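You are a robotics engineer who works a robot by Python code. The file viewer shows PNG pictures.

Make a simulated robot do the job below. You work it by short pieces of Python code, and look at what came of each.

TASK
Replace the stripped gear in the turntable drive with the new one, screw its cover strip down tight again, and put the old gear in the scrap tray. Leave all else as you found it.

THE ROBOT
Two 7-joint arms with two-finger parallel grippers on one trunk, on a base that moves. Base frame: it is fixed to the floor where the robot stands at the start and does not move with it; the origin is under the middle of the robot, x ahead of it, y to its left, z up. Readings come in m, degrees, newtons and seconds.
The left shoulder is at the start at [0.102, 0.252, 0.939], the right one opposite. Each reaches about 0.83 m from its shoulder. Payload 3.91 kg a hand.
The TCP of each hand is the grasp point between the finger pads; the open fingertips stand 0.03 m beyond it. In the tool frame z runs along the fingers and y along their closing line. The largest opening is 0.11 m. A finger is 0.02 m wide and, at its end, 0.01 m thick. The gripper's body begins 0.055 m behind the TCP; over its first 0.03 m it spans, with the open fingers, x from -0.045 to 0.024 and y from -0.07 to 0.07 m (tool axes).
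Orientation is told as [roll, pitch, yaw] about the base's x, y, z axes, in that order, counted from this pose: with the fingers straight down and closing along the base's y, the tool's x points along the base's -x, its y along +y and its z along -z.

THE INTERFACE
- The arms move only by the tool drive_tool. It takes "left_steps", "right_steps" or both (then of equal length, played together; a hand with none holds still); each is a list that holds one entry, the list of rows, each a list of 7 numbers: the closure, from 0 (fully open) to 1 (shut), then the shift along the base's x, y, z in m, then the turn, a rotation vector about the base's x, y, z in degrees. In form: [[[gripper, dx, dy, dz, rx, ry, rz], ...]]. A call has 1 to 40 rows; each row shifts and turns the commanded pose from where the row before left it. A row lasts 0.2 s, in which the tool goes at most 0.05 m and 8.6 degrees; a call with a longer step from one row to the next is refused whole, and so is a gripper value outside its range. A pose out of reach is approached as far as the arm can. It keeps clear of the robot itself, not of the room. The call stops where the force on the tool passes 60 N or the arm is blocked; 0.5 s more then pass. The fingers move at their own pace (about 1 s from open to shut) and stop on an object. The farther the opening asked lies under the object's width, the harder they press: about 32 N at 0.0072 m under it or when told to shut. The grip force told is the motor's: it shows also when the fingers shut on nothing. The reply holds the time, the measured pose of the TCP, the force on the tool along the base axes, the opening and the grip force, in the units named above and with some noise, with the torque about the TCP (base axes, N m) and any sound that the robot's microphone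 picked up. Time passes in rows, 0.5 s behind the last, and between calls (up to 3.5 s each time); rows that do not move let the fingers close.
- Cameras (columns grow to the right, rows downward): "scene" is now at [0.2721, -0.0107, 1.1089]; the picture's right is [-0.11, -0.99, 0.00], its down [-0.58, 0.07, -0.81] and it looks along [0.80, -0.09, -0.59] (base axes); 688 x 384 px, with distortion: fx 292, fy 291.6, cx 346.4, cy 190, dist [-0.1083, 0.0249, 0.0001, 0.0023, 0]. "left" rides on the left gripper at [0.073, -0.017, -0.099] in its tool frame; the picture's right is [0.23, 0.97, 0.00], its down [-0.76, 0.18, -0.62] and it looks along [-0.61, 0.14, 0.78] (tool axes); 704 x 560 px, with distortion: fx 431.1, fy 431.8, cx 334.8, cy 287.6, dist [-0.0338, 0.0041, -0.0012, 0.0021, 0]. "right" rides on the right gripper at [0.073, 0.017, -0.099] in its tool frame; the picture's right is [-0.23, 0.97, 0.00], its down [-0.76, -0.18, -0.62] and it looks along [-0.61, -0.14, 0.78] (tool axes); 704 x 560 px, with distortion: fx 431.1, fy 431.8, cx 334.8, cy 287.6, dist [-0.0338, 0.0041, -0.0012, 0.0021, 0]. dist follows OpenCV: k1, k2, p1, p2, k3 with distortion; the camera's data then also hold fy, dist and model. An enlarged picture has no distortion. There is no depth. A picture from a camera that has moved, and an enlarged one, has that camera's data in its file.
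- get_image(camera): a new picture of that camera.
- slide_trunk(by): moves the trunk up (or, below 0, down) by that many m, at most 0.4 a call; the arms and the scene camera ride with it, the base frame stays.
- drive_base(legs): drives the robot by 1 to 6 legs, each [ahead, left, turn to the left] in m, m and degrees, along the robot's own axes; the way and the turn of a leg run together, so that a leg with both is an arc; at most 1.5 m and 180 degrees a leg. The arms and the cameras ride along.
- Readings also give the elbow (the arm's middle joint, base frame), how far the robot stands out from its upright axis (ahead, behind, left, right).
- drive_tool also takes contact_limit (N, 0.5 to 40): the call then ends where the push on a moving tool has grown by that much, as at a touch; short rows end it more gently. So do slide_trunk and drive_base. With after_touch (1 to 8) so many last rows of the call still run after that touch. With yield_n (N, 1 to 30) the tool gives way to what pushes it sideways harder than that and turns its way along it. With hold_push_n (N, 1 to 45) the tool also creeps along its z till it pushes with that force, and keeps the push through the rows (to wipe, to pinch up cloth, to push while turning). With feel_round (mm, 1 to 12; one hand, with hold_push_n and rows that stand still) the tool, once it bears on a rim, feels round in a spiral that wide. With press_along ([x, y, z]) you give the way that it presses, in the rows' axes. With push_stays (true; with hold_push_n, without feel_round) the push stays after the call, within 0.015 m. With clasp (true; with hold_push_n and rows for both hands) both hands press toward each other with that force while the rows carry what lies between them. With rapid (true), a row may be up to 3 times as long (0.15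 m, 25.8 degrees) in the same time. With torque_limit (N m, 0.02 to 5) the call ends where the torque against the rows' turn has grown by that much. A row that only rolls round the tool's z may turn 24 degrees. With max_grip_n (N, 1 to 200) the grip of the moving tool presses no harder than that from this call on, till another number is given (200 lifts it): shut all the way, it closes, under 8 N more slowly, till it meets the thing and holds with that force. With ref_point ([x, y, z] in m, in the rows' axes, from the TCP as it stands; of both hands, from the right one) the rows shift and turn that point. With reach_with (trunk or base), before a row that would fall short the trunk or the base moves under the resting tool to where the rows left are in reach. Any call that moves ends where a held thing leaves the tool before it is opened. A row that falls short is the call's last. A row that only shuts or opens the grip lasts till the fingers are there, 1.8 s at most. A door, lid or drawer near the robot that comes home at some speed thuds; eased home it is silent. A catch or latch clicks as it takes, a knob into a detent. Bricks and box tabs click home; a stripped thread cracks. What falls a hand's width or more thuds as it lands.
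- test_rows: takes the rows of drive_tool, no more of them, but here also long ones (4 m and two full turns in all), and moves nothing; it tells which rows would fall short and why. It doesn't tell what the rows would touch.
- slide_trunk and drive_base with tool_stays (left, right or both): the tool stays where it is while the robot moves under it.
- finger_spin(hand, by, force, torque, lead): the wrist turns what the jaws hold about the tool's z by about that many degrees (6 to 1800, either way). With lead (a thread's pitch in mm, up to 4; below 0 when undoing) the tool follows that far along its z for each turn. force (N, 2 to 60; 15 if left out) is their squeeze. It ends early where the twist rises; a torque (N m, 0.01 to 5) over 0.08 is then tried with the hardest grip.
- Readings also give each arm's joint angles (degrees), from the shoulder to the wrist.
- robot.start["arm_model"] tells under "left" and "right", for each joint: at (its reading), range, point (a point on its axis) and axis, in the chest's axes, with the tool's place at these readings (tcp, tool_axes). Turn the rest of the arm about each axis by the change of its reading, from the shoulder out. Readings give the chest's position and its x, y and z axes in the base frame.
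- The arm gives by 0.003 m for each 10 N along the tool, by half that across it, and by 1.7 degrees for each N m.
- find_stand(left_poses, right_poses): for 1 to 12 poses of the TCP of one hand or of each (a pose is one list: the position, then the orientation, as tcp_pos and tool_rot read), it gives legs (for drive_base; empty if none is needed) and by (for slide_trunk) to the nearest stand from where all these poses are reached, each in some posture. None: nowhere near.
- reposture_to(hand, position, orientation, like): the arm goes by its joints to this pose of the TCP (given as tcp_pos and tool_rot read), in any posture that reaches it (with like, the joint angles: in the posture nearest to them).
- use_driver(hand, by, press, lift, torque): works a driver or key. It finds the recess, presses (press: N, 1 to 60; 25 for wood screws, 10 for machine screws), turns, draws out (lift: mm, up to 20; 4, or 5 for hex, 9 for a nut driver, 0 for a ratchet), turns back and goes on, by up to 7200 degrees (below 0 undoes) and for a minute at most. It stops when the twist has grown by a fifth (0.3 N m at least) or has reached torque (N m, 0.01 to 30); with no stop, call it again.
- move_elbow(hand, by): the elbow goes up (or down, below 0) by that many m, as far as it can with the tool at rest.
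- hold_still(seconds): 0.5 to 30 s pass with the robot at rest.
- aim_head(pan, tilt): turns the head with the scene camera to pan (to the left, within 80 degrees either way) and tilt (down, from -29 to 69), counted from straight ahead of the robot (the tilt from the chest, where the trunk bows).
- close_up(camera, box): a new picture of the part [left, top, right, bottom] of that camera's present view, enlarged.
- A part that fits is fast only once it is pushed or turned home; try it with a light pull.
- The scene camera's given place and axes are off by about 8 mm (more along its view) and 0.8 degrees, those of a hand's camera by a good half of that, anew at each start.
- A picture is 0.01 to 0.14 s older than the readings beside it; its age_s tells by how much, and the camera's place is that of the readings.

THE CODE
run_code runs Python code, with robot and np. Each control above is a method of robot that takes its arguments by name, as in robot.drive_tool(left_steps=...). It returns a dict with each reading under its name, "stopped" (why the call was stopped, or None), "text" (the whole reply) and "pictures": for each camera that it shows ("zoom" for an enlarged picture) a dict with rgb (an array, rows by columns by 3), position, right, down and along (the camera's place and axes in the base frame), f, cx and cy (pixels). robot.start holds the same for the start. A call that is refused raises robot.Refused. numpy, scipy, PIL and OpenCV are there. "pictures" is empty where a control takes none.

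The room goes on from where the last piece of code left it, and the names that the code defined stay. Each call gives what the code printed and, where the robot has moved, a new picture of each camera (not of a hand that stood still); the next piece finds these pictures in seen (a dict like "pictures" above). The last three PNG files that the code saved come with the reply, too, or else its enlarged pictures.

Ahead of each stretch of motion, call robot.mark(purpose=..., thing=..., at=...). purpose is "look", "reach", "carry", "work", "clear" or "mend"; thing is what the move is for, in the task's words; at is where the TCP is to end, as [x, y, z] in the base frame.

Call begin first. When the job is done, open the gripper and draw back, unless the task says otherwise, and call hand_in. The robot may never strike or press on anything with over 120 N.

Request:
begin()

```text
The code runs in /workdir/runs/start0.
clock: 0.0
left_tcp_pos: [0.4972, -0.0225, 0.9523]
left_tool_rot: [0.1, -0.1, 0.0]
left_contact_force: [0.1, -0.1, -0.3]
left_moment: [0.04, 0.0, 0.0]
left_grip_width: 0.11
left_finger_force: 0.1
left_joint angles: [138.9, 3.9, -66.4, 82.1, 97.2, -115.2, 81.8]
left_elbow: [0.4304, 0.2493, 1.0071]
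right_tcp_pos: [0.4008, -0.4192, 1.0317]
right_tool_rot: [0.0, -0.1, 0.1]
right_contact_force: [0.2, 0.3, 0.1]
right_moment: [-0.01, -0.03, 0.01]
right_grip_width: 0.1099
right_finger_force: 0.1
right_joint angles: [38.1, 121.0, 28.6, 103.3, 127.9, -105.4, 27.0]
right_elbow: [0.1331, -0.5299, 1.1213]
trunk travel left (down, up): [-0.199, 0.315]
robot x, y, heading: [0.0047, 0.0006, -0.0]
stands out: [0.545, 0.324, 0.32, 0.608]
chest position: [0.0851, 0.0011, 0.9519]
chest axes: [[0.7767, 0.0, -0.6299], [0.0, 1.0, 0.0], [0.6299, 0.0, 0.7767]]
head pan, tilt: [-6.4, 36.0]
at 0 s; pictures: scene, right, left
```

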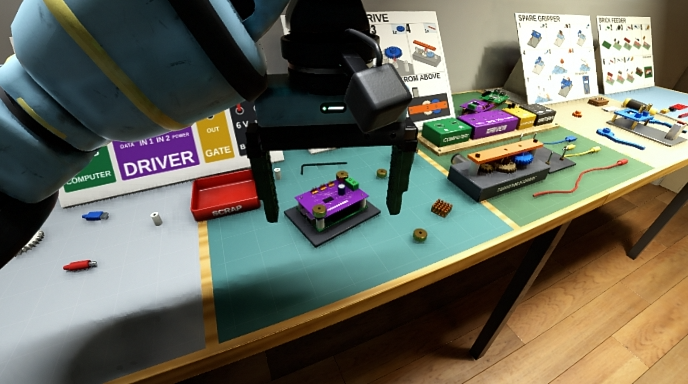

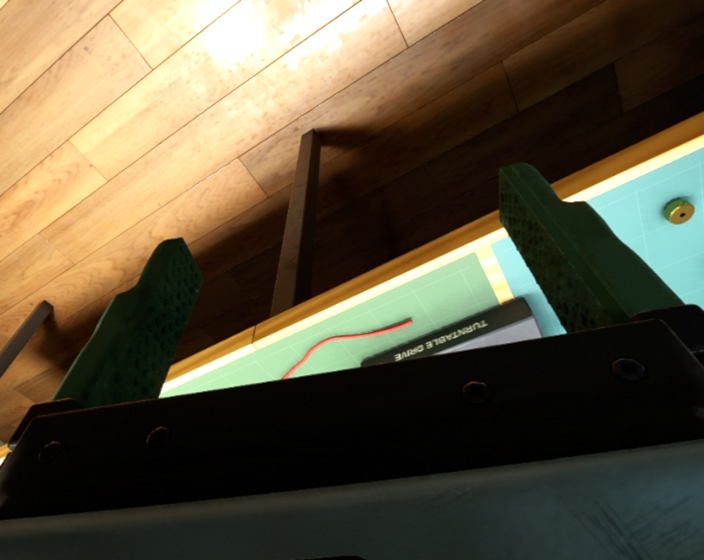

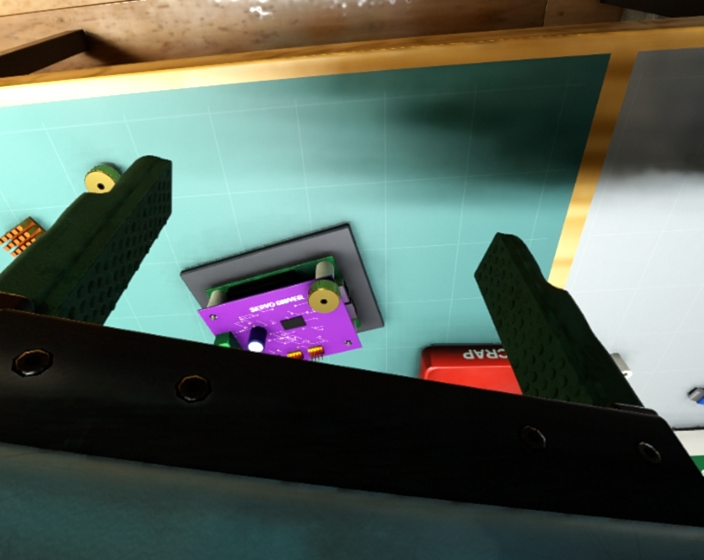

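```python
from PIL import Image
print(robot.start.keys())
print({k:v for k,v in robot.start['pictures']['scene'].items() if k!='rgb'})
def save(p,name):
    Image.fromarray(p['rgb']).save(name)
def zoom(cam,box,name=None):
    r=robot.close_up(camera=cam,box=box)
    p=r['pictures']['zoom']
    if name: save(p,name)
    return p
z1=zoom('scene',[430,115,590,215],'a.png')
z2=zoom('scene',[340,0,470,130],'b.png')
z3=zoom('scene',[180,140,460,260],'c.png')
print({k:v for k,v in z1.items() if k!='rgb'}, z1['rgb'].shape)
print(robot.start['arm_model'])
```

```text
dict_keys(['stopped', 'text', 'clock', 'left_tcp_pos', 'left_tool_rot', 'left_contact_force', 'left_moment', 'left_grip_width', 'left_finger_force', 'left_joint angles', 'left_elbow', 'right_tcp_pos', 'right_tool_rot', 'right_contact_force', 'right_moment', 'right_grip_width', 'right_finger_force', 'right_joint angles', 'right_elbow', 'trunk travel left (down, up)', 'robot x, y, heading', 'stands out', 'chest position', 'chest axes', 'head pan, tilt', 'pictures', 'arm_model'])
{'position': array([ 0.2721, -0.0107,  1.1089]), 'right': array([-0.1117, -0.9937,  0.    ]), 'down': array([-0.5841,  0.0657, -0.809 ]), 'along': array([ 0.8039, -0.0904, -0.5878]), 'f': 292.0, 'cx': 346.4, 'cy': 190.0, 'fy': 291.6, 'dist': array([-1.083e-01,  2.490e-02,  1.000e-04,  2.300e-03,  0.000e+00]), 'model': 'radial', 'age_s': 0.041}
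{'position': array([ 0.2721, -0.0107,  1.1089]), 'right': array([-0.1117, -0.9937,  0.    ]), 'down': array([-0.5841,  0.0657, -0.809 ]), 'along': array([ 0.8039, -0.0904, -0.5878]), 'f': 1035.7, 'cx': -270.0, 'cy': 286.9, 'age_s': 0.041} (382, 688, 3)
{'left': {'at': [138.88, 3.9, -66.37, 82.08, 97.17, -115.17, 81.85], 'range': [[-66.0, 170.0], [-23.0, 147.0], [-147.0, 147.0], [2.0, 144.0], [-164.0, 164.0], [-115.0, 115.0], [-172.0, 172.0]], 'point': [[0.02, 0.182, 0.0], [0.02, 0.252, 0.0], [0.0855, 0.2588, 0.075], [0.2305, 0.2472, 0.2595], [0.2346, 0.1649, 0.3209], [0.1994, -0.0222, 0.4068], [0.2341, -0.0222, 0.3641]], 'axis': [[0.0, -1.0, 0.0], [-0.7534, 0.0, 0.6576], [-0.6561, -0.068, -0.7516], [0.7081, -0.3999, -0.5819], [0.1681, 0.8959, -0.4111], [-0.7688, -0.1419, -0.6236], [-0.6299, -0.0001, 0.7767]], 'slides': [False, False, False, False, False, False, False], 'tcp': [0.3191, -0.0222, 0.2592], 'tool_axes': [[-0.7767, -0.0001, -0.6299], [-0.0001, 1.0, 0.0], [0.6299, 0.0001, -0.7767]]}, 'right': {'at': [38.11, 121.04, 28.62, 103.28, 127.92, -105.45, 26.97], 'range': [[-66.0, 170.0], [-23.0, 147.0], [-147.0, 147.0], [2.0, 144.0], [-164.0, 164.0], [-115.0, 115.0], [-172.0, 172.0]], 'point': [[0.02, -0.182, 0.0], [0.02, -0.252, 0.0], [-0.0118, -0.3375, 0.0405], [-0.0728, -0.5297, 0.161], [-0.03, -0.5101, 0.2523], [0.0742, -0.4187, 0.4086], [0.1089, -0.4187, 0.366]], 'axis': [[0.0, -1.0, 0.0], [-0.7868, 0.0, -0.6172], [-0.3182, -0.8568, 0.4057], [-0.8411, 0.4526, 0.2962], [0.4988, 0.4372, 0.7483], [0.3519, -0.8912, 0.2862], [0.6306, -0.0002, -0.7761]], 'slides': [False, False, False, False, False, False, False], 'tcp': [0.194, -0.4188, 0.2612], 'tool_axes': [[-0.7761, -0.0001, -0.6306], [0.0001, 1.0, -0.0002], [0.6306, -0.0002, -0.7761]]}}
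at 0 s; pictures: a.png, b.png, c.png
```

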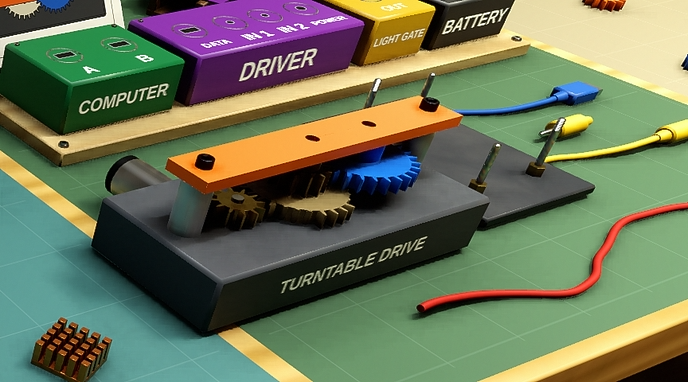

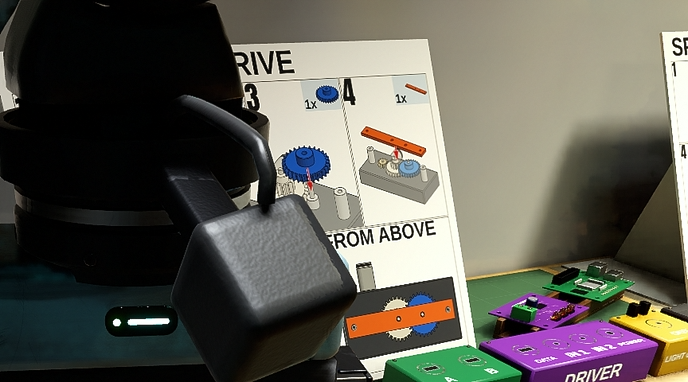

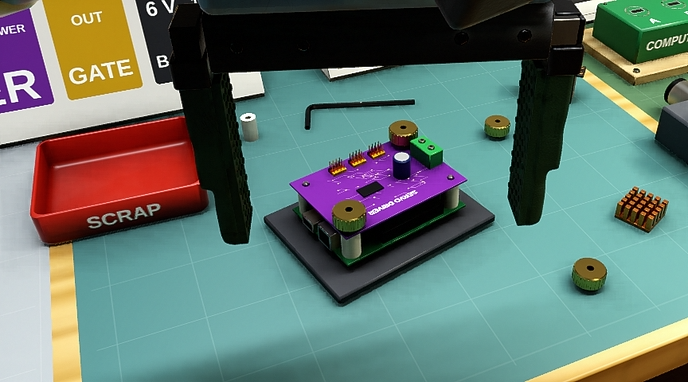

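```python
z1=zoom('scene',[0,180,200,300],'a.png')
z2=zoom('scene',[548,70,688,170],'b.png')
z3=zoom('scene',[455,130,555,186],'c.png')
```

```text
at 0 s; pictures: a.png, b.png, c.png
```

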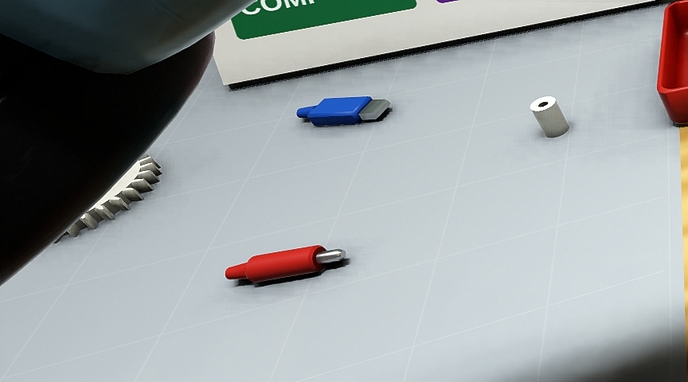

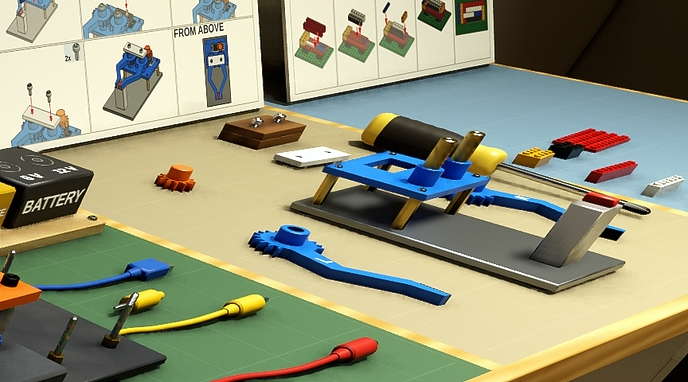

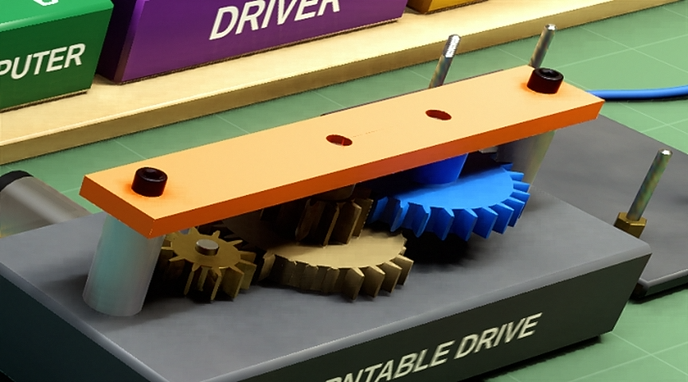

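```python
import cv2
np.set_printoptions(precision=4,suppress=True,linewidth=160)
def ray(p,u,v):
    f=p['f']; fy=p.get('fy',f)
    if p.get('dist') is not None:
        K=np.array([[f,0,p['cx']],[0,fy,p['cy']],[0,0,1.]])
        x,y=cv2.undistortPointsIter(np.array([[[u,v]]],float),K,np.array(p['dist'],float),None,None,(3,100,1e-9))[0,0]
    else:
        x=(u-p['cx'])/f; y=(v-p['cy'])/fy
    d=np.array(p['right'])*x+np.array(p['down'])*y+np.array(p['along'])
    return np.array(p['position'],float), d/np.linalg.norm(d)
def onz(p,u,v,z):
    o,d=ray(p,u,v); return o+d*(z-o[2])/d[2]
def tri(*obs):
    A=np.zeros((3,3)); b=np.zeros(3); R=[]
    for p,u,v in obs:
        o,d=ray(p,u,v); M=np.eye(3)-np.outer(d,d); A+=M; b+=M@o; R.append((o,M))
    X=np.linalg.solve(A,b)
    return X,[round(float(np.linalg.norm(M@(X-o))),4) for o,M in R]
def proj(p,X):
    X=np.atleast_2d(np.array(X,float))-np.array(p['position'])
    x=X@np.array(p['right']); y=X@np.array(p['down']); z=X@np.array(p['along'])
    x=x/z;y=y/z
    f=p['f']; fy=p.get('fy',f)
    if p.get('dist') is not None:
        k1,k2,p1,p2,k3=p['dist']; r2=x*x+y*y; s=1+k1*r2+k2*r2*r2+k3*r2**3
        x,y=x*s+2*p1*x*y+p2*(r2+2*x*x), y*s+p1*(r2+2*y*y)+2*p2*x*y
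    return np.stack([x*f+p['cx'],y*fy+p['cy']],-1).squeeze()
S0=robot.start['pictures']['scene']; L0=robot.start['pictures']['left']; R0=robot.start['pictures']['right']
print('nut',tri((S0,420.5,233),(L0,101,185),(R0,682,213)))
print('nut L/R',tri((L0,101,185),(R0,682,213)))
print('plate corner',tri((S0,318,246),(L0,349,224)))
print('mat corner',tri((S0,218,343),(L0,610,54)))
print('red end',tri((S0,533,197),(R0,411,321)))
```

```text
nut (array([ 0.5664, -0.1525,  0.808 ]), [0.0014, 0.001, 0.0005])
nut L/R (array([ 0.567 , -0.1521,  0.8083]), [0.0002, 0.0002])
plate corner (array([0.5572, 0.0004, 0.8092]), [0.0036, 0.0036])
mat corner (array([0.4315, 0.1122, 0.8009]), [0.0016, 0.0016])
red end (array([ 0.6414, -0.3944,  0.7998]), [0.0037, 0.0037])
at 0 s; pictures: none, as the robot has not moved
```

```python
ZT=0.80
for n,(u,v) in dict(edge1=(130,384),edge2=(520,240),edge3=(686,160),newgear=(25,240),tray_fl=(194,221),tray_fr=(262,209),tray_bl=(193,190),key1=(302,174),key2=(302,165),key3=(347,163),drive_fl=(478,202),drive_fr=(540,181),drive_bl=(451,179),driver1=(625,107),driver2=(680,121)).items():
    print(n,onz(S0,u,v,ZT))
robot.mark(purpose='look',thing='new gear',at=[0.4972,-0.0225,0.9523])
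r=robot.aim_head(pan=40,tilt=40)
print(r['text'])
```

```text
edge1 [0.3933 0.1922 0.8   ]
edge2 [ 0.5384 -0.3026  0.8   ]
edge3 [ 0.7258 -0.8767  0.8   ]
newgear [0.6166 0.4717 0.8   ]
tray_fl [0.6373 0.1965 0.8   ]
tray_fr [0.6567 0.0878 0.8   ]
tray_bl [0.7265 0.2257 0.8   ]
key1 [0.7572 0.0221 0.8   ]
key2 [0.7915 0.0225 0.8   ]
key3 [ 0.7888 -0.07    0.8   ]
drive_fl [ 0.6338 -0.281   0.8   ]
drive_fr [ 0.6821 -0.4396  0.8   ]
drive_bl [ 0.7079 -0.262   0.8   ]
driver1 [ 1.0742 -1.0697  0.8   ]
driver2 [ 0.9473 -1.1468  0.8   ]
clock: 1.5
left_tcp_pos: [0.4972, -0.0225, 0.9523]
left_tool_rot: [0.1, -0.1, 0.0]
left_contact_force: [0.0, 1.2, -0.3]
left_moment: [0.01, -0.01, 0.0]
left_grip_width: 0.11
left_finger_force: 0.1
left_joint angles: [138.9, 3.9, -66.4, 82.1, 97.2, -115.2, 81.8]
left_elbow: [0.4304, 0.2493, 1.0071]
right_tcp_pos: [0.4008, -0.4192, 1.0317]
right_tool_rot: [0.0, -0.1, 0.1]
right_contact_force: [1.0, 0.2, 0.1]
right_moment: [-0.01, -0.03, 0.03]
right_grip_width: 0.1099
right_finger_force: 0.2
right_joint angles: [38.1, 121.0, 28.6, 103.3, 127.9, -105.4, 27.0]
right_elbow: [0.1331, -0.5299, 1.1213]
trunk travel left (down, up): [-0.199, 0.315]
robot x, y, heading: [0.0047, 0.0006, -0.0]
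stands out: [0.545, 0.324, 0.32, 0.608]
chest position: [0.0851, 0.0011, 0.9519]
chest axes: [[0.7767, 0.0, -0.6299], [0.0, 1.0, 0.0], [0.6299, 0.0, 0.7767]]
head pan, tilt: [39.9, 39.9]
at 2 s; pictures: scene
```

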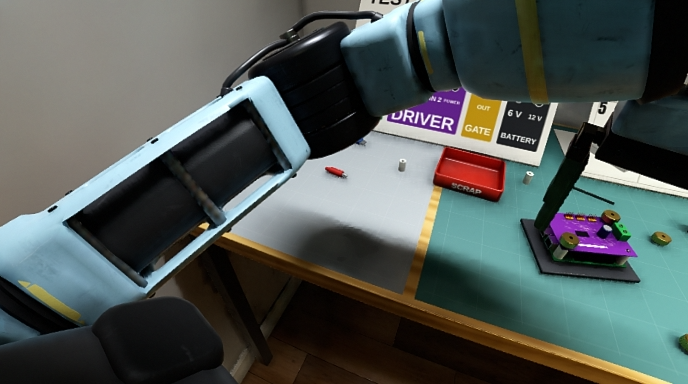

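```python
from scipy.spatial.transform import Rotation as Rot, Slerp
R_DOWN=np.diag([-1.,1.,-1.])
def rpy2R(rpy): return Rot.from_euler('xyz',rpy,degrees=True).as_matrix()@R_DOWN
def R2rpy(R): return Rot.from_matrix(R@R_DOWN.T).as_euler('xyz',degrees=True)
ST=dict(r)
GR={'left':0.0,'right':0.0}
def upd(r):
    for k,v in r.items():
        if k not in('pictures',): ST[k]=v
    return r
def pose(h): return np.array(ST[h+'_tcp_pos'],float), rpy2R(ST[h+'_tool_rot'])
def brief(r,h=None):
    for hh in ([h] if h else ['left','right']):
        print(hh,'pos',r[hh+'_tcp_pos'],'rot',r[hh+'_tool_rot'],'F',r[hh+'_contact_force'],'M',r[hh+'_moment'],'w',r[hh+'_grip_width'],'gf',r[hh+'_finger_force'],'q',r[hh+'_joint angles'])
    print('stopped:',r['stopped'],'| clock',r['clock'])
    known=('clock','left_','right_','trunk travel','robot x','stands out','chest ','head pan')
    for l in r['text'].split('\n'):
        if not l.startswith(known): print('  >',l)
def path_rows(p0,R0,g0,wps,step=0.04,ang=7.5):
    """wps: list of (pos,R,grip[,step]); straight segments"""
    rows=[]; p=np.array(p0,float); R=R0; g=g0
    for w in wps:
        p1=p if w[0] is None else np.array(w[0],float); R1=R if w[1] is None else w[1]; g1=g if w[2] is None else w[2]
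        s=w[3] if len(w)>3 else step
        rv=Rot.from_matrix(R1@R.T).as_rotvec(degrees=True)
        n=max(1,int(np.ceil(np.linalg.norm(p1-p)/s)),int(np.ceil(np.linalg.norm(rv)/ang)))
        for i in range(n):
            rows.append([float(g+(g1-g)*(i+1)/n)]+[float(a) for a in (p1-p)/n]+[float(a) for a in rv/n])
        p,R,g=p1,R1,g1
    return rows
def plan(h,wps,**k):
    p,R=pose(h); return path_rows(p,R,GR[h],wps,**k)
def test(h,wps,**k):
    rows=plan(h,wps,**k); t=robot.test_rows(**{h+'_steps':[rows]}); print(len(rows),'rows:',t['text']); return rows
def go(h,wps,step=0.04,ang=7.5,quiet=False,**k):
    rows=plan(h,wps,step=step,ang=ang)
    r=upd(robot.drive_tool(**{h+'_steps':[rows]},**k)); GR[h]=rows[-1][0]
    if not quiet: brief(r,h)
    return r
def w2g(w): return float(np.clip(1-w/0.11,0,1))
wps=[((0.47,0.44,0.96),rpy2R([0,0,17]),0.0)]
rows=test('left',wps)
```

```text
12 rows: every row is in reach
at 2 s; pictures: scene
```

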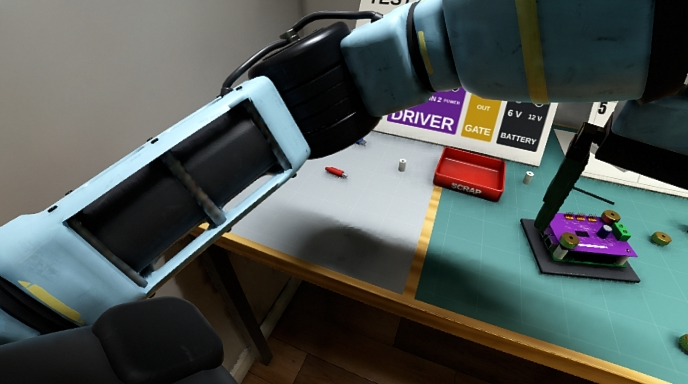

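```python
S1=seen['scene']
for uv in [(300,284),(275,325),(238,380),(268,362)]:
    print(uv,onz(S1,*uv,0.0))
print('table corner',onz(S1,190,235,ZT))
z1=zoom('scene',[150,200,400,384],'a.png')
```

```text
(300, 284) [0.6489 0.6544 0.    ]
(275, 325) [0.458  0.5953 0.    ]
(238, 380) [ 0.2418  0.5399 -0.    ]
(268, 362) [0.3505 0.5088 0.    ]
table corner [0.3089 0.3974 0.8   ]
at 2 s; pictures: a.png
```

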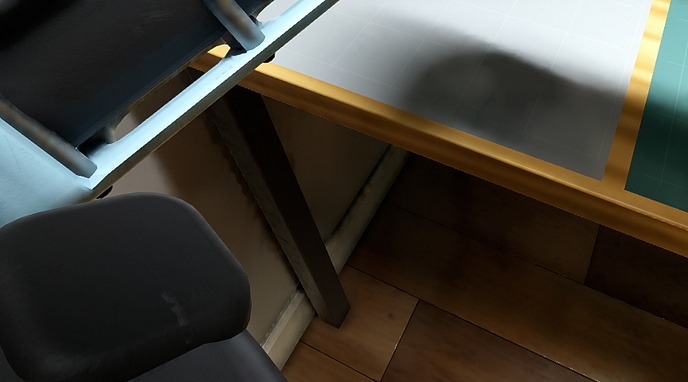

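```python
robot.mark(purpose='look',thing='turntable drive',at=[0.4008,-0.4192,1.0317])
r=upd(robot.aim_head(pan=-60,tilt=40))
print('leg',onz(R0,312,130,0.0),onz(S0,475,358,0.0))
```

```text
leg [ 0.6817 -0.5447  0.    ] [ 0.6798 -0.5355  0.    ]
at 4 s; pictures: scene
```

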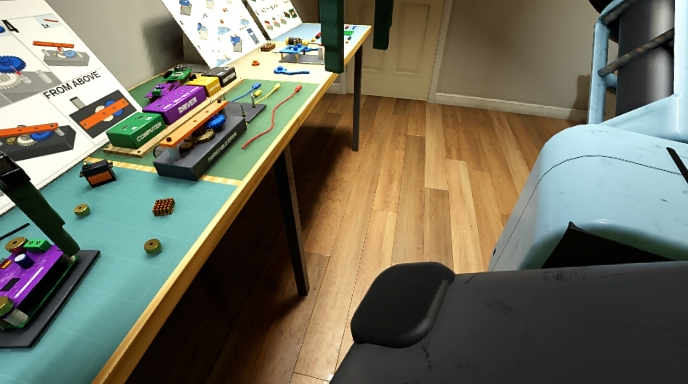

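```python
S2=seen['scene']
z1=zoom('scene',[0,0,200,210],'a.png')
z2=zoom('scene',[250,20,365,84],'b.png')
z3=zoom('scene',[140,100,260,184],'c.png')
for uv in [(103,384),(240,195),(325,88),(368,33)]: print(onz(S2,*uv,ZT))
```

```text
[ 0.461  -0.0254  0.8   ]
[ 0.5442 -0.2959  0.8   ]
[ 0.6787 -0.7496  0.8   ]
[ 0.9091 -1.4806  0.8   ]
at 4 s; pictures: a.png, b.png, c.png
```

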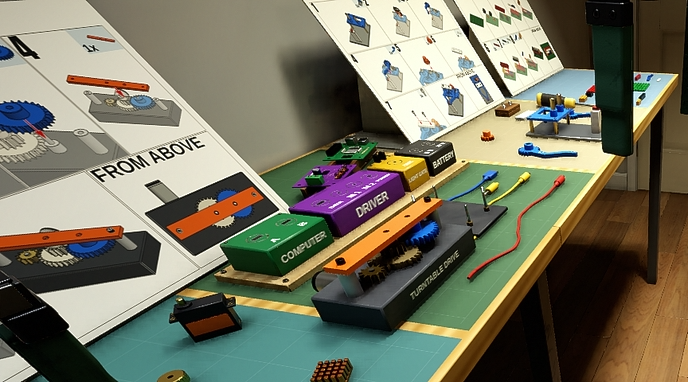

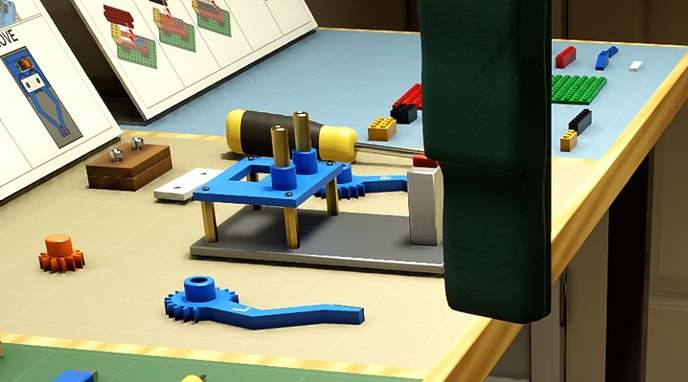

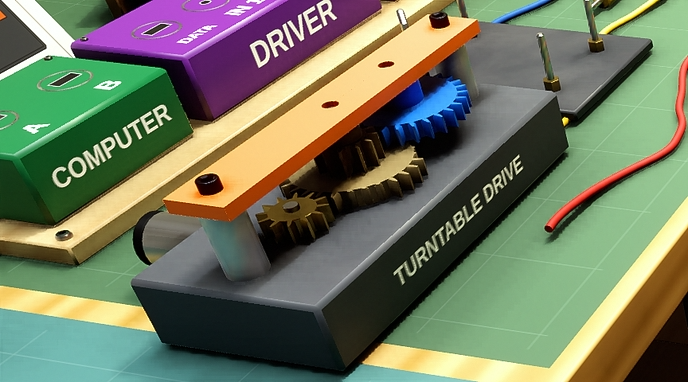

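```python
TH=np.radians(17.1); U=np.array([np.cos(TH),np.sin(TH),0]); V=np.array([-np.sin(TH),np.cos(TH),0]); Z=np.array([0,0,1.])
def uv(u,v,z): return U*u+V*v+Z*z
def touv(p): return np.array([p@U,p@V,p[2]])
def P6(p,rpy): return [float(a) for a in p]+[float(a) for a in rpy]
lp=[P6(uv(0.555,-0.54,0.87),[0,0,17]),P6(uv(0.749,-0.254,0.83),[0,0,-90]),P6(uv(0.705,-0.057,0.86),[0,0,17])]
rp=[P6(uv(0.555,-0.47,0.97),[0,0,17]),P6(uv(0.555,-0.61,0.97),[0,0,17])]
print(robot.find_stand(left_poses=lp,right_poses=rp)['text'])
print(robot.find_stand(left_poses=lp+[P6(uv(0.729,0.268,0.84),[0,0,17])],right_poses=rp)['text'])
print(touv(np.array([0.6817,-0.5447,0])))
```

```text
legs: [[0.3, -0.225, 0.0]]
by: 0.2
legs: [[0.3, -0.225, 0.0]]
by: 0.2
[ 0.4914 -0.7211  0.    ]
at 4 s; pictures: scene
```

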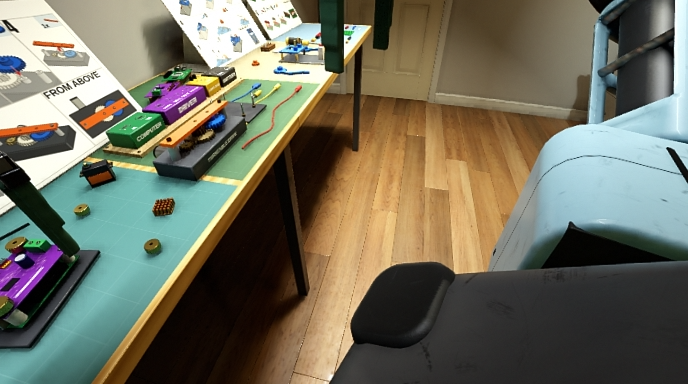

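```python
robot.mark(purpose='reach',thing='turntable drive',at=[0.45,-0.02,1.13])
r=upd(robot.slide_trunk(by=0.18))
print(r['text'])
r=upd(robot.aim_head(pan=15,tilt=48))
print({k:v for k,v in r['pictures']['scene'].items() if k!='rgb'})
```

```text
clock: 6.5
left_tcp_pos: [0.4981, -0.0208, 1.1317]
left_tool_rot: [0.1, -0.1, -0.1]
left_contact_force: [0.1, 0.1, -0.4]
left_moment: [-0.01, 0.02, 0.04]
left_grip_width: 0.11
left_finger_force: 0.0
left_joint angles: [129.6, 2.2, -67.3, 73.3, 94.5, -115.1, 74.3]
left_elbow: [0.3941, 0.2379, 1.1885]
right_tcp_pos: [0.402, -0.4194, 1.2121]
right_tool_rot: [0.0, 0.2, 0.0]
right_contact_force: [-0.5, -0.3, -0.2]
right_moment: [0.02, -0.04, -0.02]
right_grip_width: 0.1099
right_finger_force: 0.0
right_joint angles: [22.6, 127.3, 27.2, 96.5, 129.9, -101.5, 21.9]
right_elbow: [0.1208, -0.5081, 1.3223]
trunk travel left (down, up): [-0.379, 0.135]
robot x, y, heading: [0.0047, 0.0006, -0.0]
stands out: [0.543, 0.298, 0.318, 0.587]
chest position: [0.0508, -0.0014, 1.1234]
chest axes: [[0.8771, 0.0001, -0.4803], [0.0, 1.0, 0.0001], [0.4803, -0.0001, 0.8771]]
head pan, tilt: [-60.1, 40.1]
Traceback (most recent call last):
  File "code10", line 6, in <module>
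    print({k:v for k,v in r['pictures']['scene'].items() if k!='rgb'})
                          ~~~~~~~~~~~~~^^^^^^^^^
KeyError: 'scene'
at 8 s; pictures: scene, right, left
```

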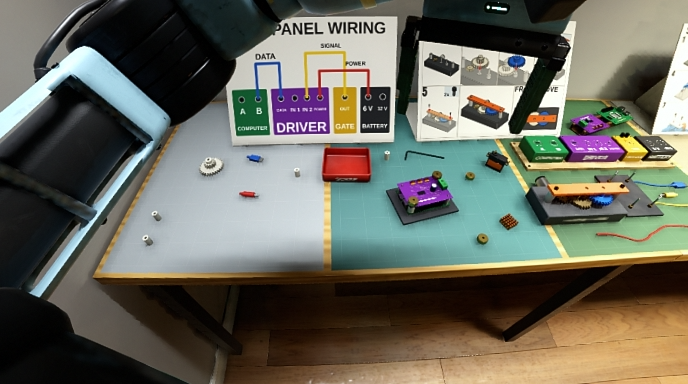

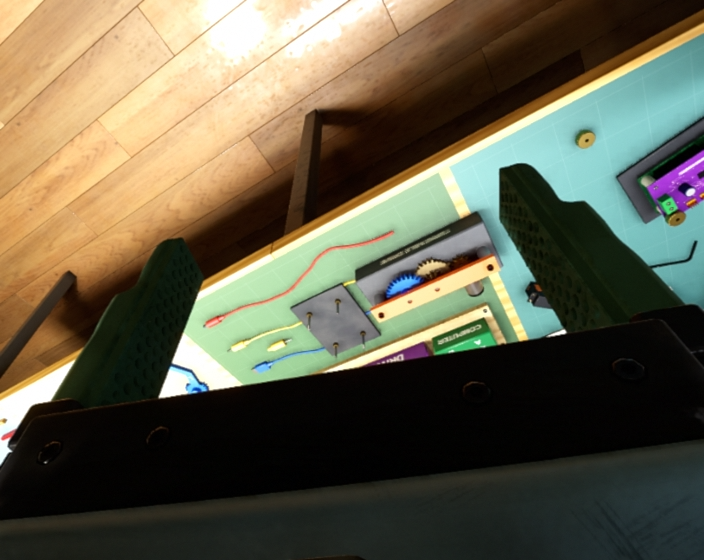

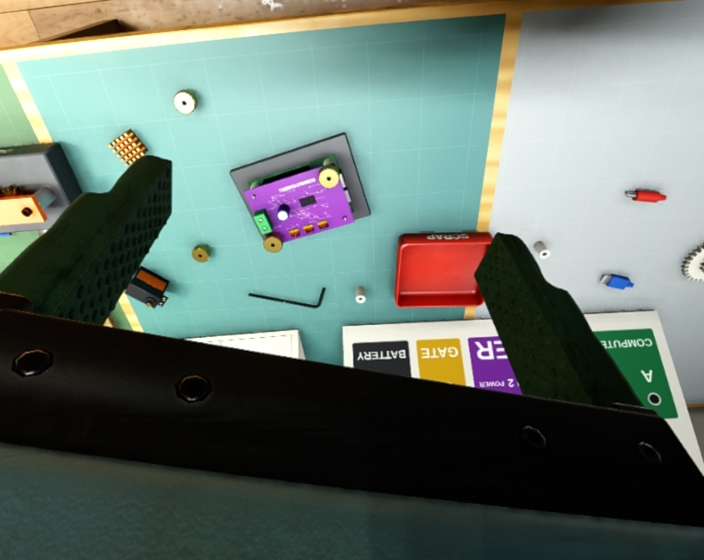

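```python
S3=seen['scene'];L3=seen['left'];R3=seen['right']
print({k:v for k,v in S3.items() if k!='rgb'})
z1=zoom('scene',[400,30,590,145],'a.png')
zg3=zoom('scene',[160,135,275,199],'b.png')
zk3=zoom('left',[230,250,350,345],'c.png')
```

```text
{'position': array([0.2058, 0.0224, 1.2765]), 'right': array([ 0.2601, -0.9656,  0.    ]), 'down': array([-0.7165, -0.193 , -0.6703]), 'along': array([ 0.6472,  0.1743, -0.7421]), 'f': 292.0, 'cx': 346.4, 'cy': 190.0, 'fy': 291.6, 'dist': array([-0.1083,  0.0249,  0.0001,  0.0023,  0.    ]), 'model': 'radial', 'age_s': 0.029}
at 8 s; pictures: a.png, b.png, c.png
```

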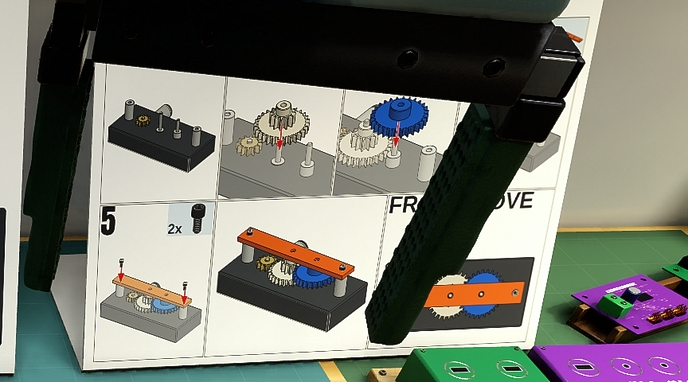

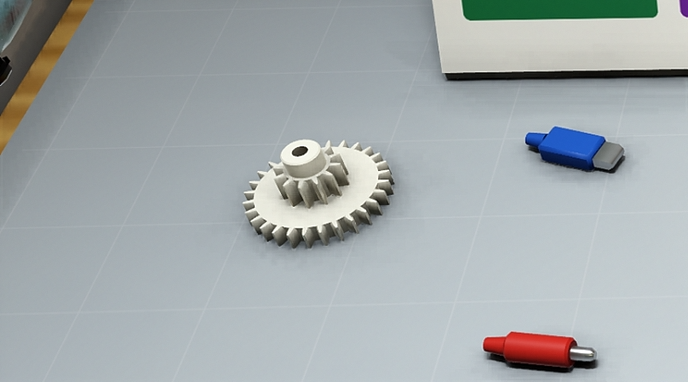

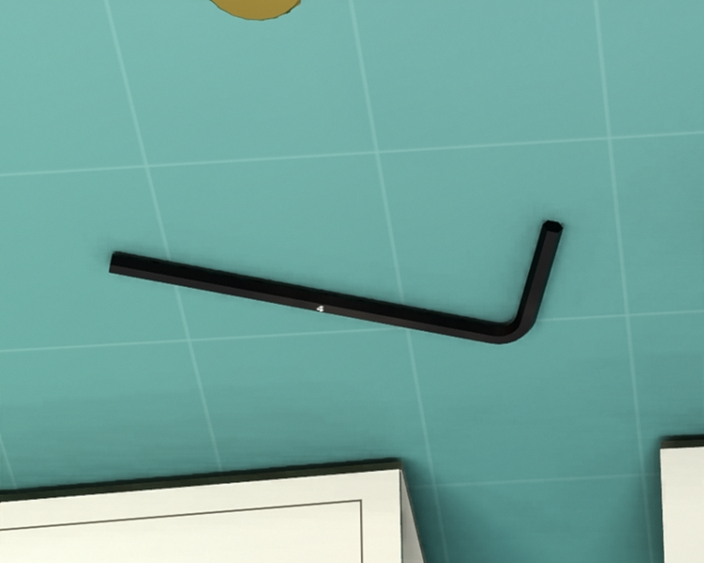

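```python
LOG=[]
def logp(cam,p,tag):
    LOG.append(dict(cam=cam,p=p,tag=tag,base=list(ST['robot x, y, heading'])))
for c,p,t in [('scene',S0,'S0'),('left',L0,'L0'),('right',R0,'R0'),('scene',S1,'S1'),('scene',S2,'S2'),('scene',S3,'S3'),('left',L3,'L3'),('right',R3,'R3')]: logp(c,p,t)
zks3=zoom('scene',[370,125,485,189],'a.png')
zds3=zoom('scene',[520,165,635,229],'b.png')
zdr3=zoom('right',[345,200,515,335],'c.png')
for n,(a,b) in dict(tip=(112,262),bend=(520,337),short=(553,226)).items(): print(n,onz(zk3,a,b,0.802),touv(onz(zk3,a,b,0.802)))
print('card foot',touv(onz(zk3,400,462,0.8)),touv(onz(zk3,0,503,0.8)),touv(onz(zk3,662,440,0.8)))
print('card top right',touv(tri((S3,576,22),(S0,437,11))[0]),tri((S3,576,22),(S0,437,11))[1])
print('new gear',onz(zg3,300,151,0.825),touv(onz(zg3,300,151,0.825)))
```

```text
tip [ 0.793 -0.067  0.802] [ 0.7382 -0.2972  0.802 ]
bend [0.7942 0.0252 0.802 ] [ 0.7665 -0.2094  0.802 ]
short [0.7611 0.0257 0.802 ] [ 0.735  -0.1992  0.802 ]
card foot [ 0.8054 -0.2417  0.8   ] [ 0.8121 -0.3393  0.8   ] [ 0.8026 -0.1794  0.8   ]
card top right [ 0.9496 -0.6458  1.0614] [0.0012, 0.0012]
new gear [0.6089 0.4712 0.825 ] [0.7205 0.2713 0.825 ]
at 8 s; pictures: a.png, b.png, c.png
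```

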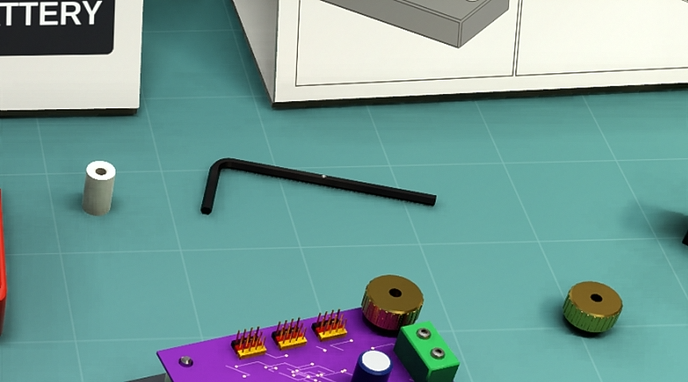

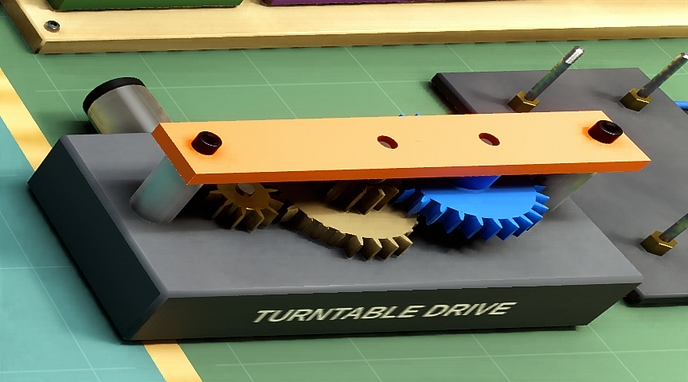

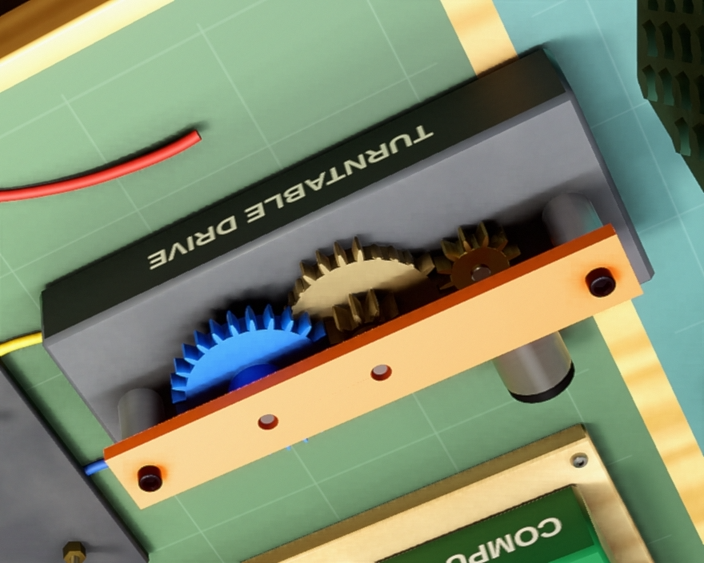

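```python
for n,a,b in [('scrL',(206,138),(601,284)),('scrR',(608,127),(149,480)),('h1',(387.5,142),(381,372)),('h2',(489,139),(268,422)),('stripFL',(195,174),(615,235)),('stripFR',(651,160),(106,457)),('stripBL',(159,123),(642,293)),('baseFLtop',(166,294),(566,93)),('baseFLbot',(125,341),(543,47))]:
    X,e=tri((zds3,*a),(zdr3,*b)); print(n,X,touv(X),e)
for n,a,b in [('tip',(436,200),(112,262)),('short',(206,211),(553,226))]:
    X,e=tri((zks3,*a),(zk3,*b)); print(n,X,touv(X),e)
AM=robot.start['arm_model']
def chest():
    return np.array(ST['chest position']), np.array(ST['chest axes']).T
def fk(h,q,ch=None):
    m=AM[h]; cp,cR=chest() if ch is None else ch
    R=np.eye(3); t=np.zeros(3); pts=[]
    for i in range(7):
        a=np.array(m['axis'][i]); a=a/np.linalg.norm(a); p=np.array(m['point'][i])
        pts.append(cp+cR@(R@p+t))
        Ri=Rot.from_rotvec(a*np.radians(q[i]-m['at'][i])).as_matrix()
        t=R@(p-Ri@p)+t; R=R@Ri
    return cp+cR@(R@np.array(m['tcp'])+t), cR@R@np.array(m['tool_axes']).T, np.array(pts)
for h in ['left','right']:
    p,R,pts=fk(h,ST[h+'_joint angles']); print(h,p,R2rpy(R),pts[3],ST[h+'_tcp_pos'],ST[h+'_elbow'])
```

```text
scrL [ 0.6797 -0.2834  0.8706] [ 0.5664 -0.4707  0.8706] [0.0031, 0.0031]
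scrR [ 0.7257 -0.4308  0.8718] [ 0.5669 -0.6251  0.8718] [0.0042, 0.0042]
h1 [ 0.7002 -0.3516  0.8678] [ 0.5659 -0.5419  0.8678] [0.0042, 0.0042]
h2 [ 0.7124 -0.3892  0.8679] [ 0.5664 -0.5815  0.8679] [0.0046, 0.0046]
stripFL [ 0.6643 -0.2784  0.8667] [ 0.5531 -0.4614  0.8667] [0.0038, 0.0038]
stripFR [ 0.7151 -0.4432  0.8684] [ 0.5532 -0.6339  0.8684] [0.0044, 0.0044]
stripBL [ 0.6881 -0.2704  0.8673] [ 0.5782 -0.4608  0.8673] [0.0036, 0.0036]
baseFLtop [ 0.6367 -0.282   0.8284] [ 0.5256 -0.4567  0.8284] [0.0032, 0.0032]
baseFLbot [ 0.6363 -0.2816  0.7988] [ 0.5254 -0.4563  0.7988] [0.0038, 0.0038]
tip [ 0.8026 -0.0706  0.789 ] [ 0.7463 -0.3035  0.789 ] [0.0031, 0.0031]
short [0.7666 0.0243 0.7923] [ 0.7399 -0.2022  0.7923] [0.0032, 0.0032]
left [ 0.4967 -0.0238  1.1318] [-0.0629 -0.0465 -0.1258] [0.3935 0.2352 1.189 ] [0.4966, -0.0215, 1.1324] [0.3941, 0.2379, 1.1885]
right [ 0.4011 -0.4204  1.2118] [ 0.0131  0.0745 -0.0573] [ 0.117  -0.5101  1.3221] [0.4015, -0.4193, 1.2124] [0.1208, -0.5081, 1.3223]
at 8 s; pictures: none, as the robot has not moved
```

```python
for c,p,t in [('scene',zg3,'zg3'),('left',zk3,'zk3'),('scene',zks3,'zks3'),('scene',zds3,'zds3'),('right',zdr3,'zdr3')]: logp(c,p,t)
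def leg_to(X,hd):
    x,y,h=ST['robot x, y, heading']; d=np.array(X[:2])-[x,y]; th=np.radians(hd-h); a=np.radians(h)+th/2
    s=np.sinc(th/2/np.pi)
    return [float((np.cos(a)*d[0]+np.sin(a)*d[1])/s),float((-np.sin(a)*d[0]+np.cos(a)*d[1])/s),float(hd-h)]
leg=leg_to(uv(0.12,-0.42,0),17.1); print(leg)
robot.mark(purpose='reach',thing='hex key',at=[float(a) for a in uv(0.61,-0.44,1.13)])
r=upd(robot.drive_base(legs=[leg]))
print(r['text'])
r=upd(robot.aim_head(pan=0,tilt=50))
```

```text
[0.17702811999913984, -0.3988649017174317, 17.1]
clock: 12.7
left_tcp_pos: [0.7151, -0.2429, 1.1316]
left_tool_rot: [0.0, -0.1, 16.8]
left_contact_force: [-0.5, -0.3, 0.2]
left_moment: [-0.03, -0.02, 0.01]
left_grip_width: 0.11
left_finger_force: 0.0
left_joint angles: [129.7, 2.1, -67.2, 73.3, 94.6, -115.1, 74.3]
left_elbow: [0.54, -0.0252, 1.1892]
right_tcp_pos: [0.7379, -0.6505, 1.2122]
right_tool_rot: [0.0, 0.1, 16.9]
right_contact_force: [-0.4, 0.7, -0.4]
right_moment: [-0.02, -0.01, -0.04]
right_grip_width: 0.1099
right_finger_force: 0.0
right_joint angles: [22.7, 127.2, 27.2, 96.6, 129.9, -101.5, 22.0]
right_elbow: [0.4927, -0.8158, 1.3211]
trunk travel left (down, up): [-0.378, 0.136]
robot x, y, heading: [0.2328, -0.3674, 16.8]
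stands out: [0.543, 0.298, 0.318, 0.587]
chest position: [0.2816, -0.3516, 1.1239]
chest axes: [[0.8394, 0.2543, -0.4804], [-0.2898, 0.9571, 0.0003], [0.4598, 0.139, 0.8771]]
head pan, tilt: [15.1, 47.9]
at 14 s; pictures: scene, right, left
```

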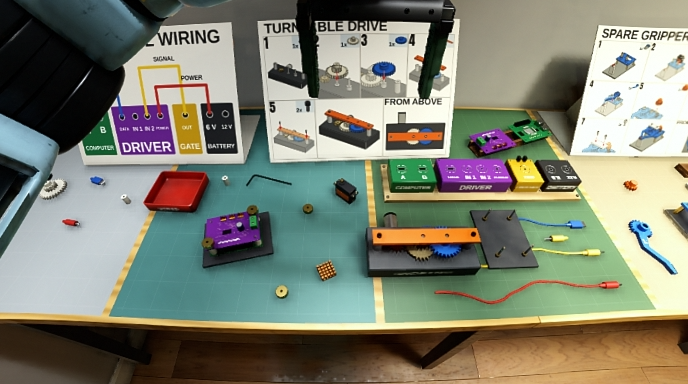

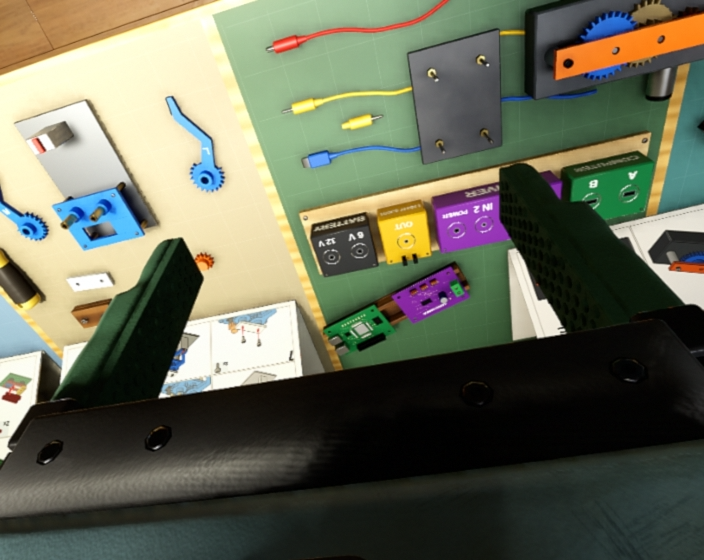

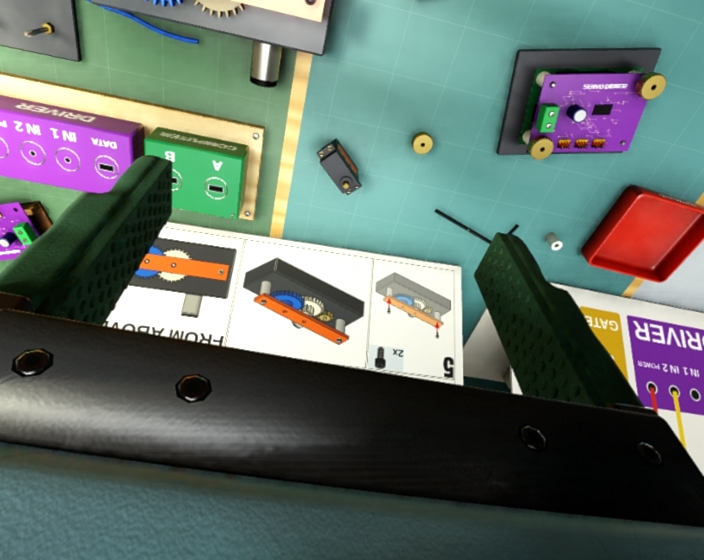

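```python
S4=seen['scene'];L4=seen['left'];R4=seen['right']
zds4=zoom('scene',[360,205,495,281],'a.png')
zdr4=zoom('right',[520,0,704,146],'b.png')
zks4=zoom('scene',[215,150,330,214],'c.png')
zk4=zoom('left',[400,120,580,263])
zc4=zoom('scene',[255,20,460,165])
for c,p,t in [('scene',S4,'S4'),('left',L4,'L4'),('right',R4,'R4'),('scene',zds4,'zds4'),('right',zdr4,'zdr4'),('scene',zks4,'zks4'),('left',zk4,'zk4')]: logp(c,p,t)
print({k:v for k,v in S4.items() if k!='rgb'})
```

```text
{'position': array([ 0.43  , -0.3058,  1.2735]), 'right': array([ 0.2906, -0.9568,  0.    ]), 'down': array([-0.7321, -0.2224, -0.6439]), 'along': array([ 0.6161,  0.1871, -0.7651]), 'f': 292.0, 'cx': 346.4, 'cy': 190.0, 'fy': 291.6, 'dist': array([-0.1083,  0.0249,  0.0001,  0.0023,  0.    ]), 'model': 'radial', 'age_s': 0.017}
at 14 s; pictures: a.png, b.png, c.png
```

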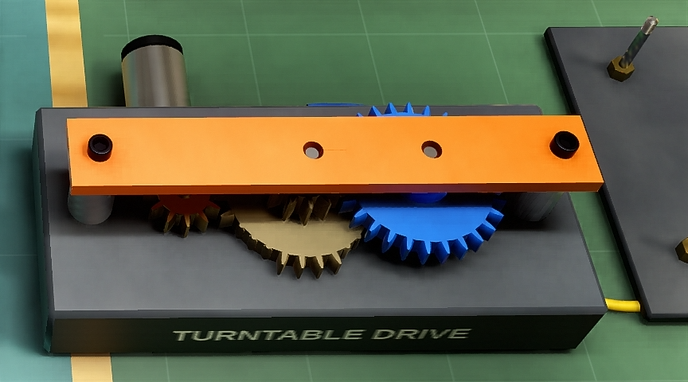

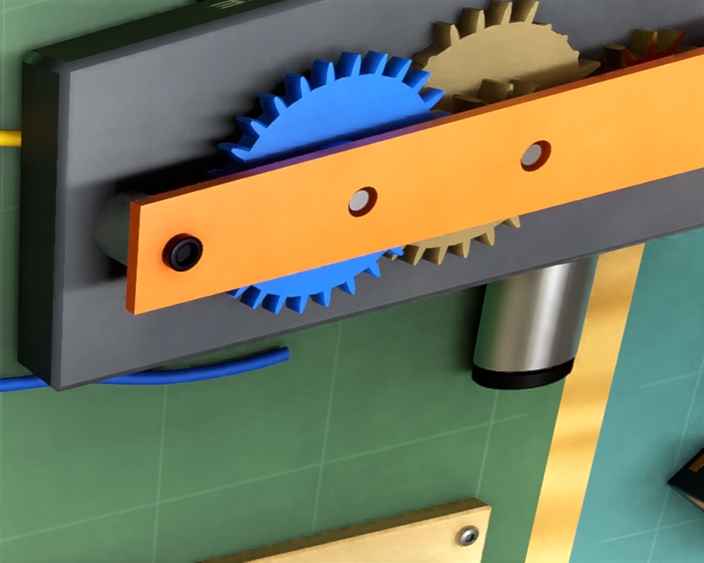

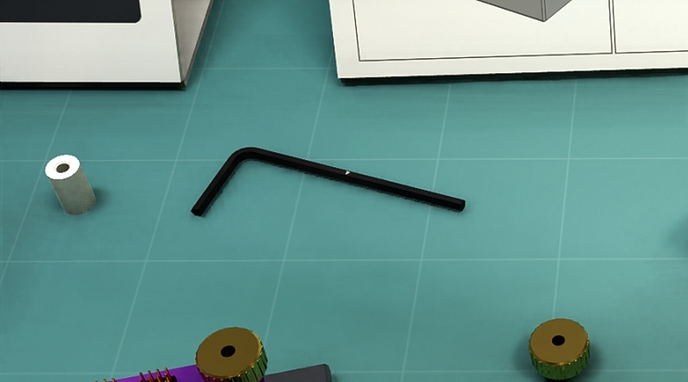

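```python
save(zk4,'a.png'); save(zc4,'b.png')
def crop(p,box,s,name='c.png',marks=None):
    im=Image.fromarray(p['rgb']).crop(box); im=im.resize((im.width*s,im.height*s),Image.LANCZOS)
    a=np.array(im)
    if marks is not None:
        for m in np.atleast_2d(marks):
            cv2.drawMarker(a,(int(round((m[0]-box[0]+0.5)*s)),int(round((m[1]-box[1]+0.5)*s))),(255,0,255),cv2.MARKER_CROSS,12,1)
    Image.fromarray(a).save(name)
def gam(p,g=0.5):
    q=dict(p); q['rgb']=(255*(p['rgb']/255.)**g).astype(np.uint8); return q
crop(gam(zk3),(470,200,600,360),5)
```

```text
at 14 s; pictures: a.png, b.png, c.png
```

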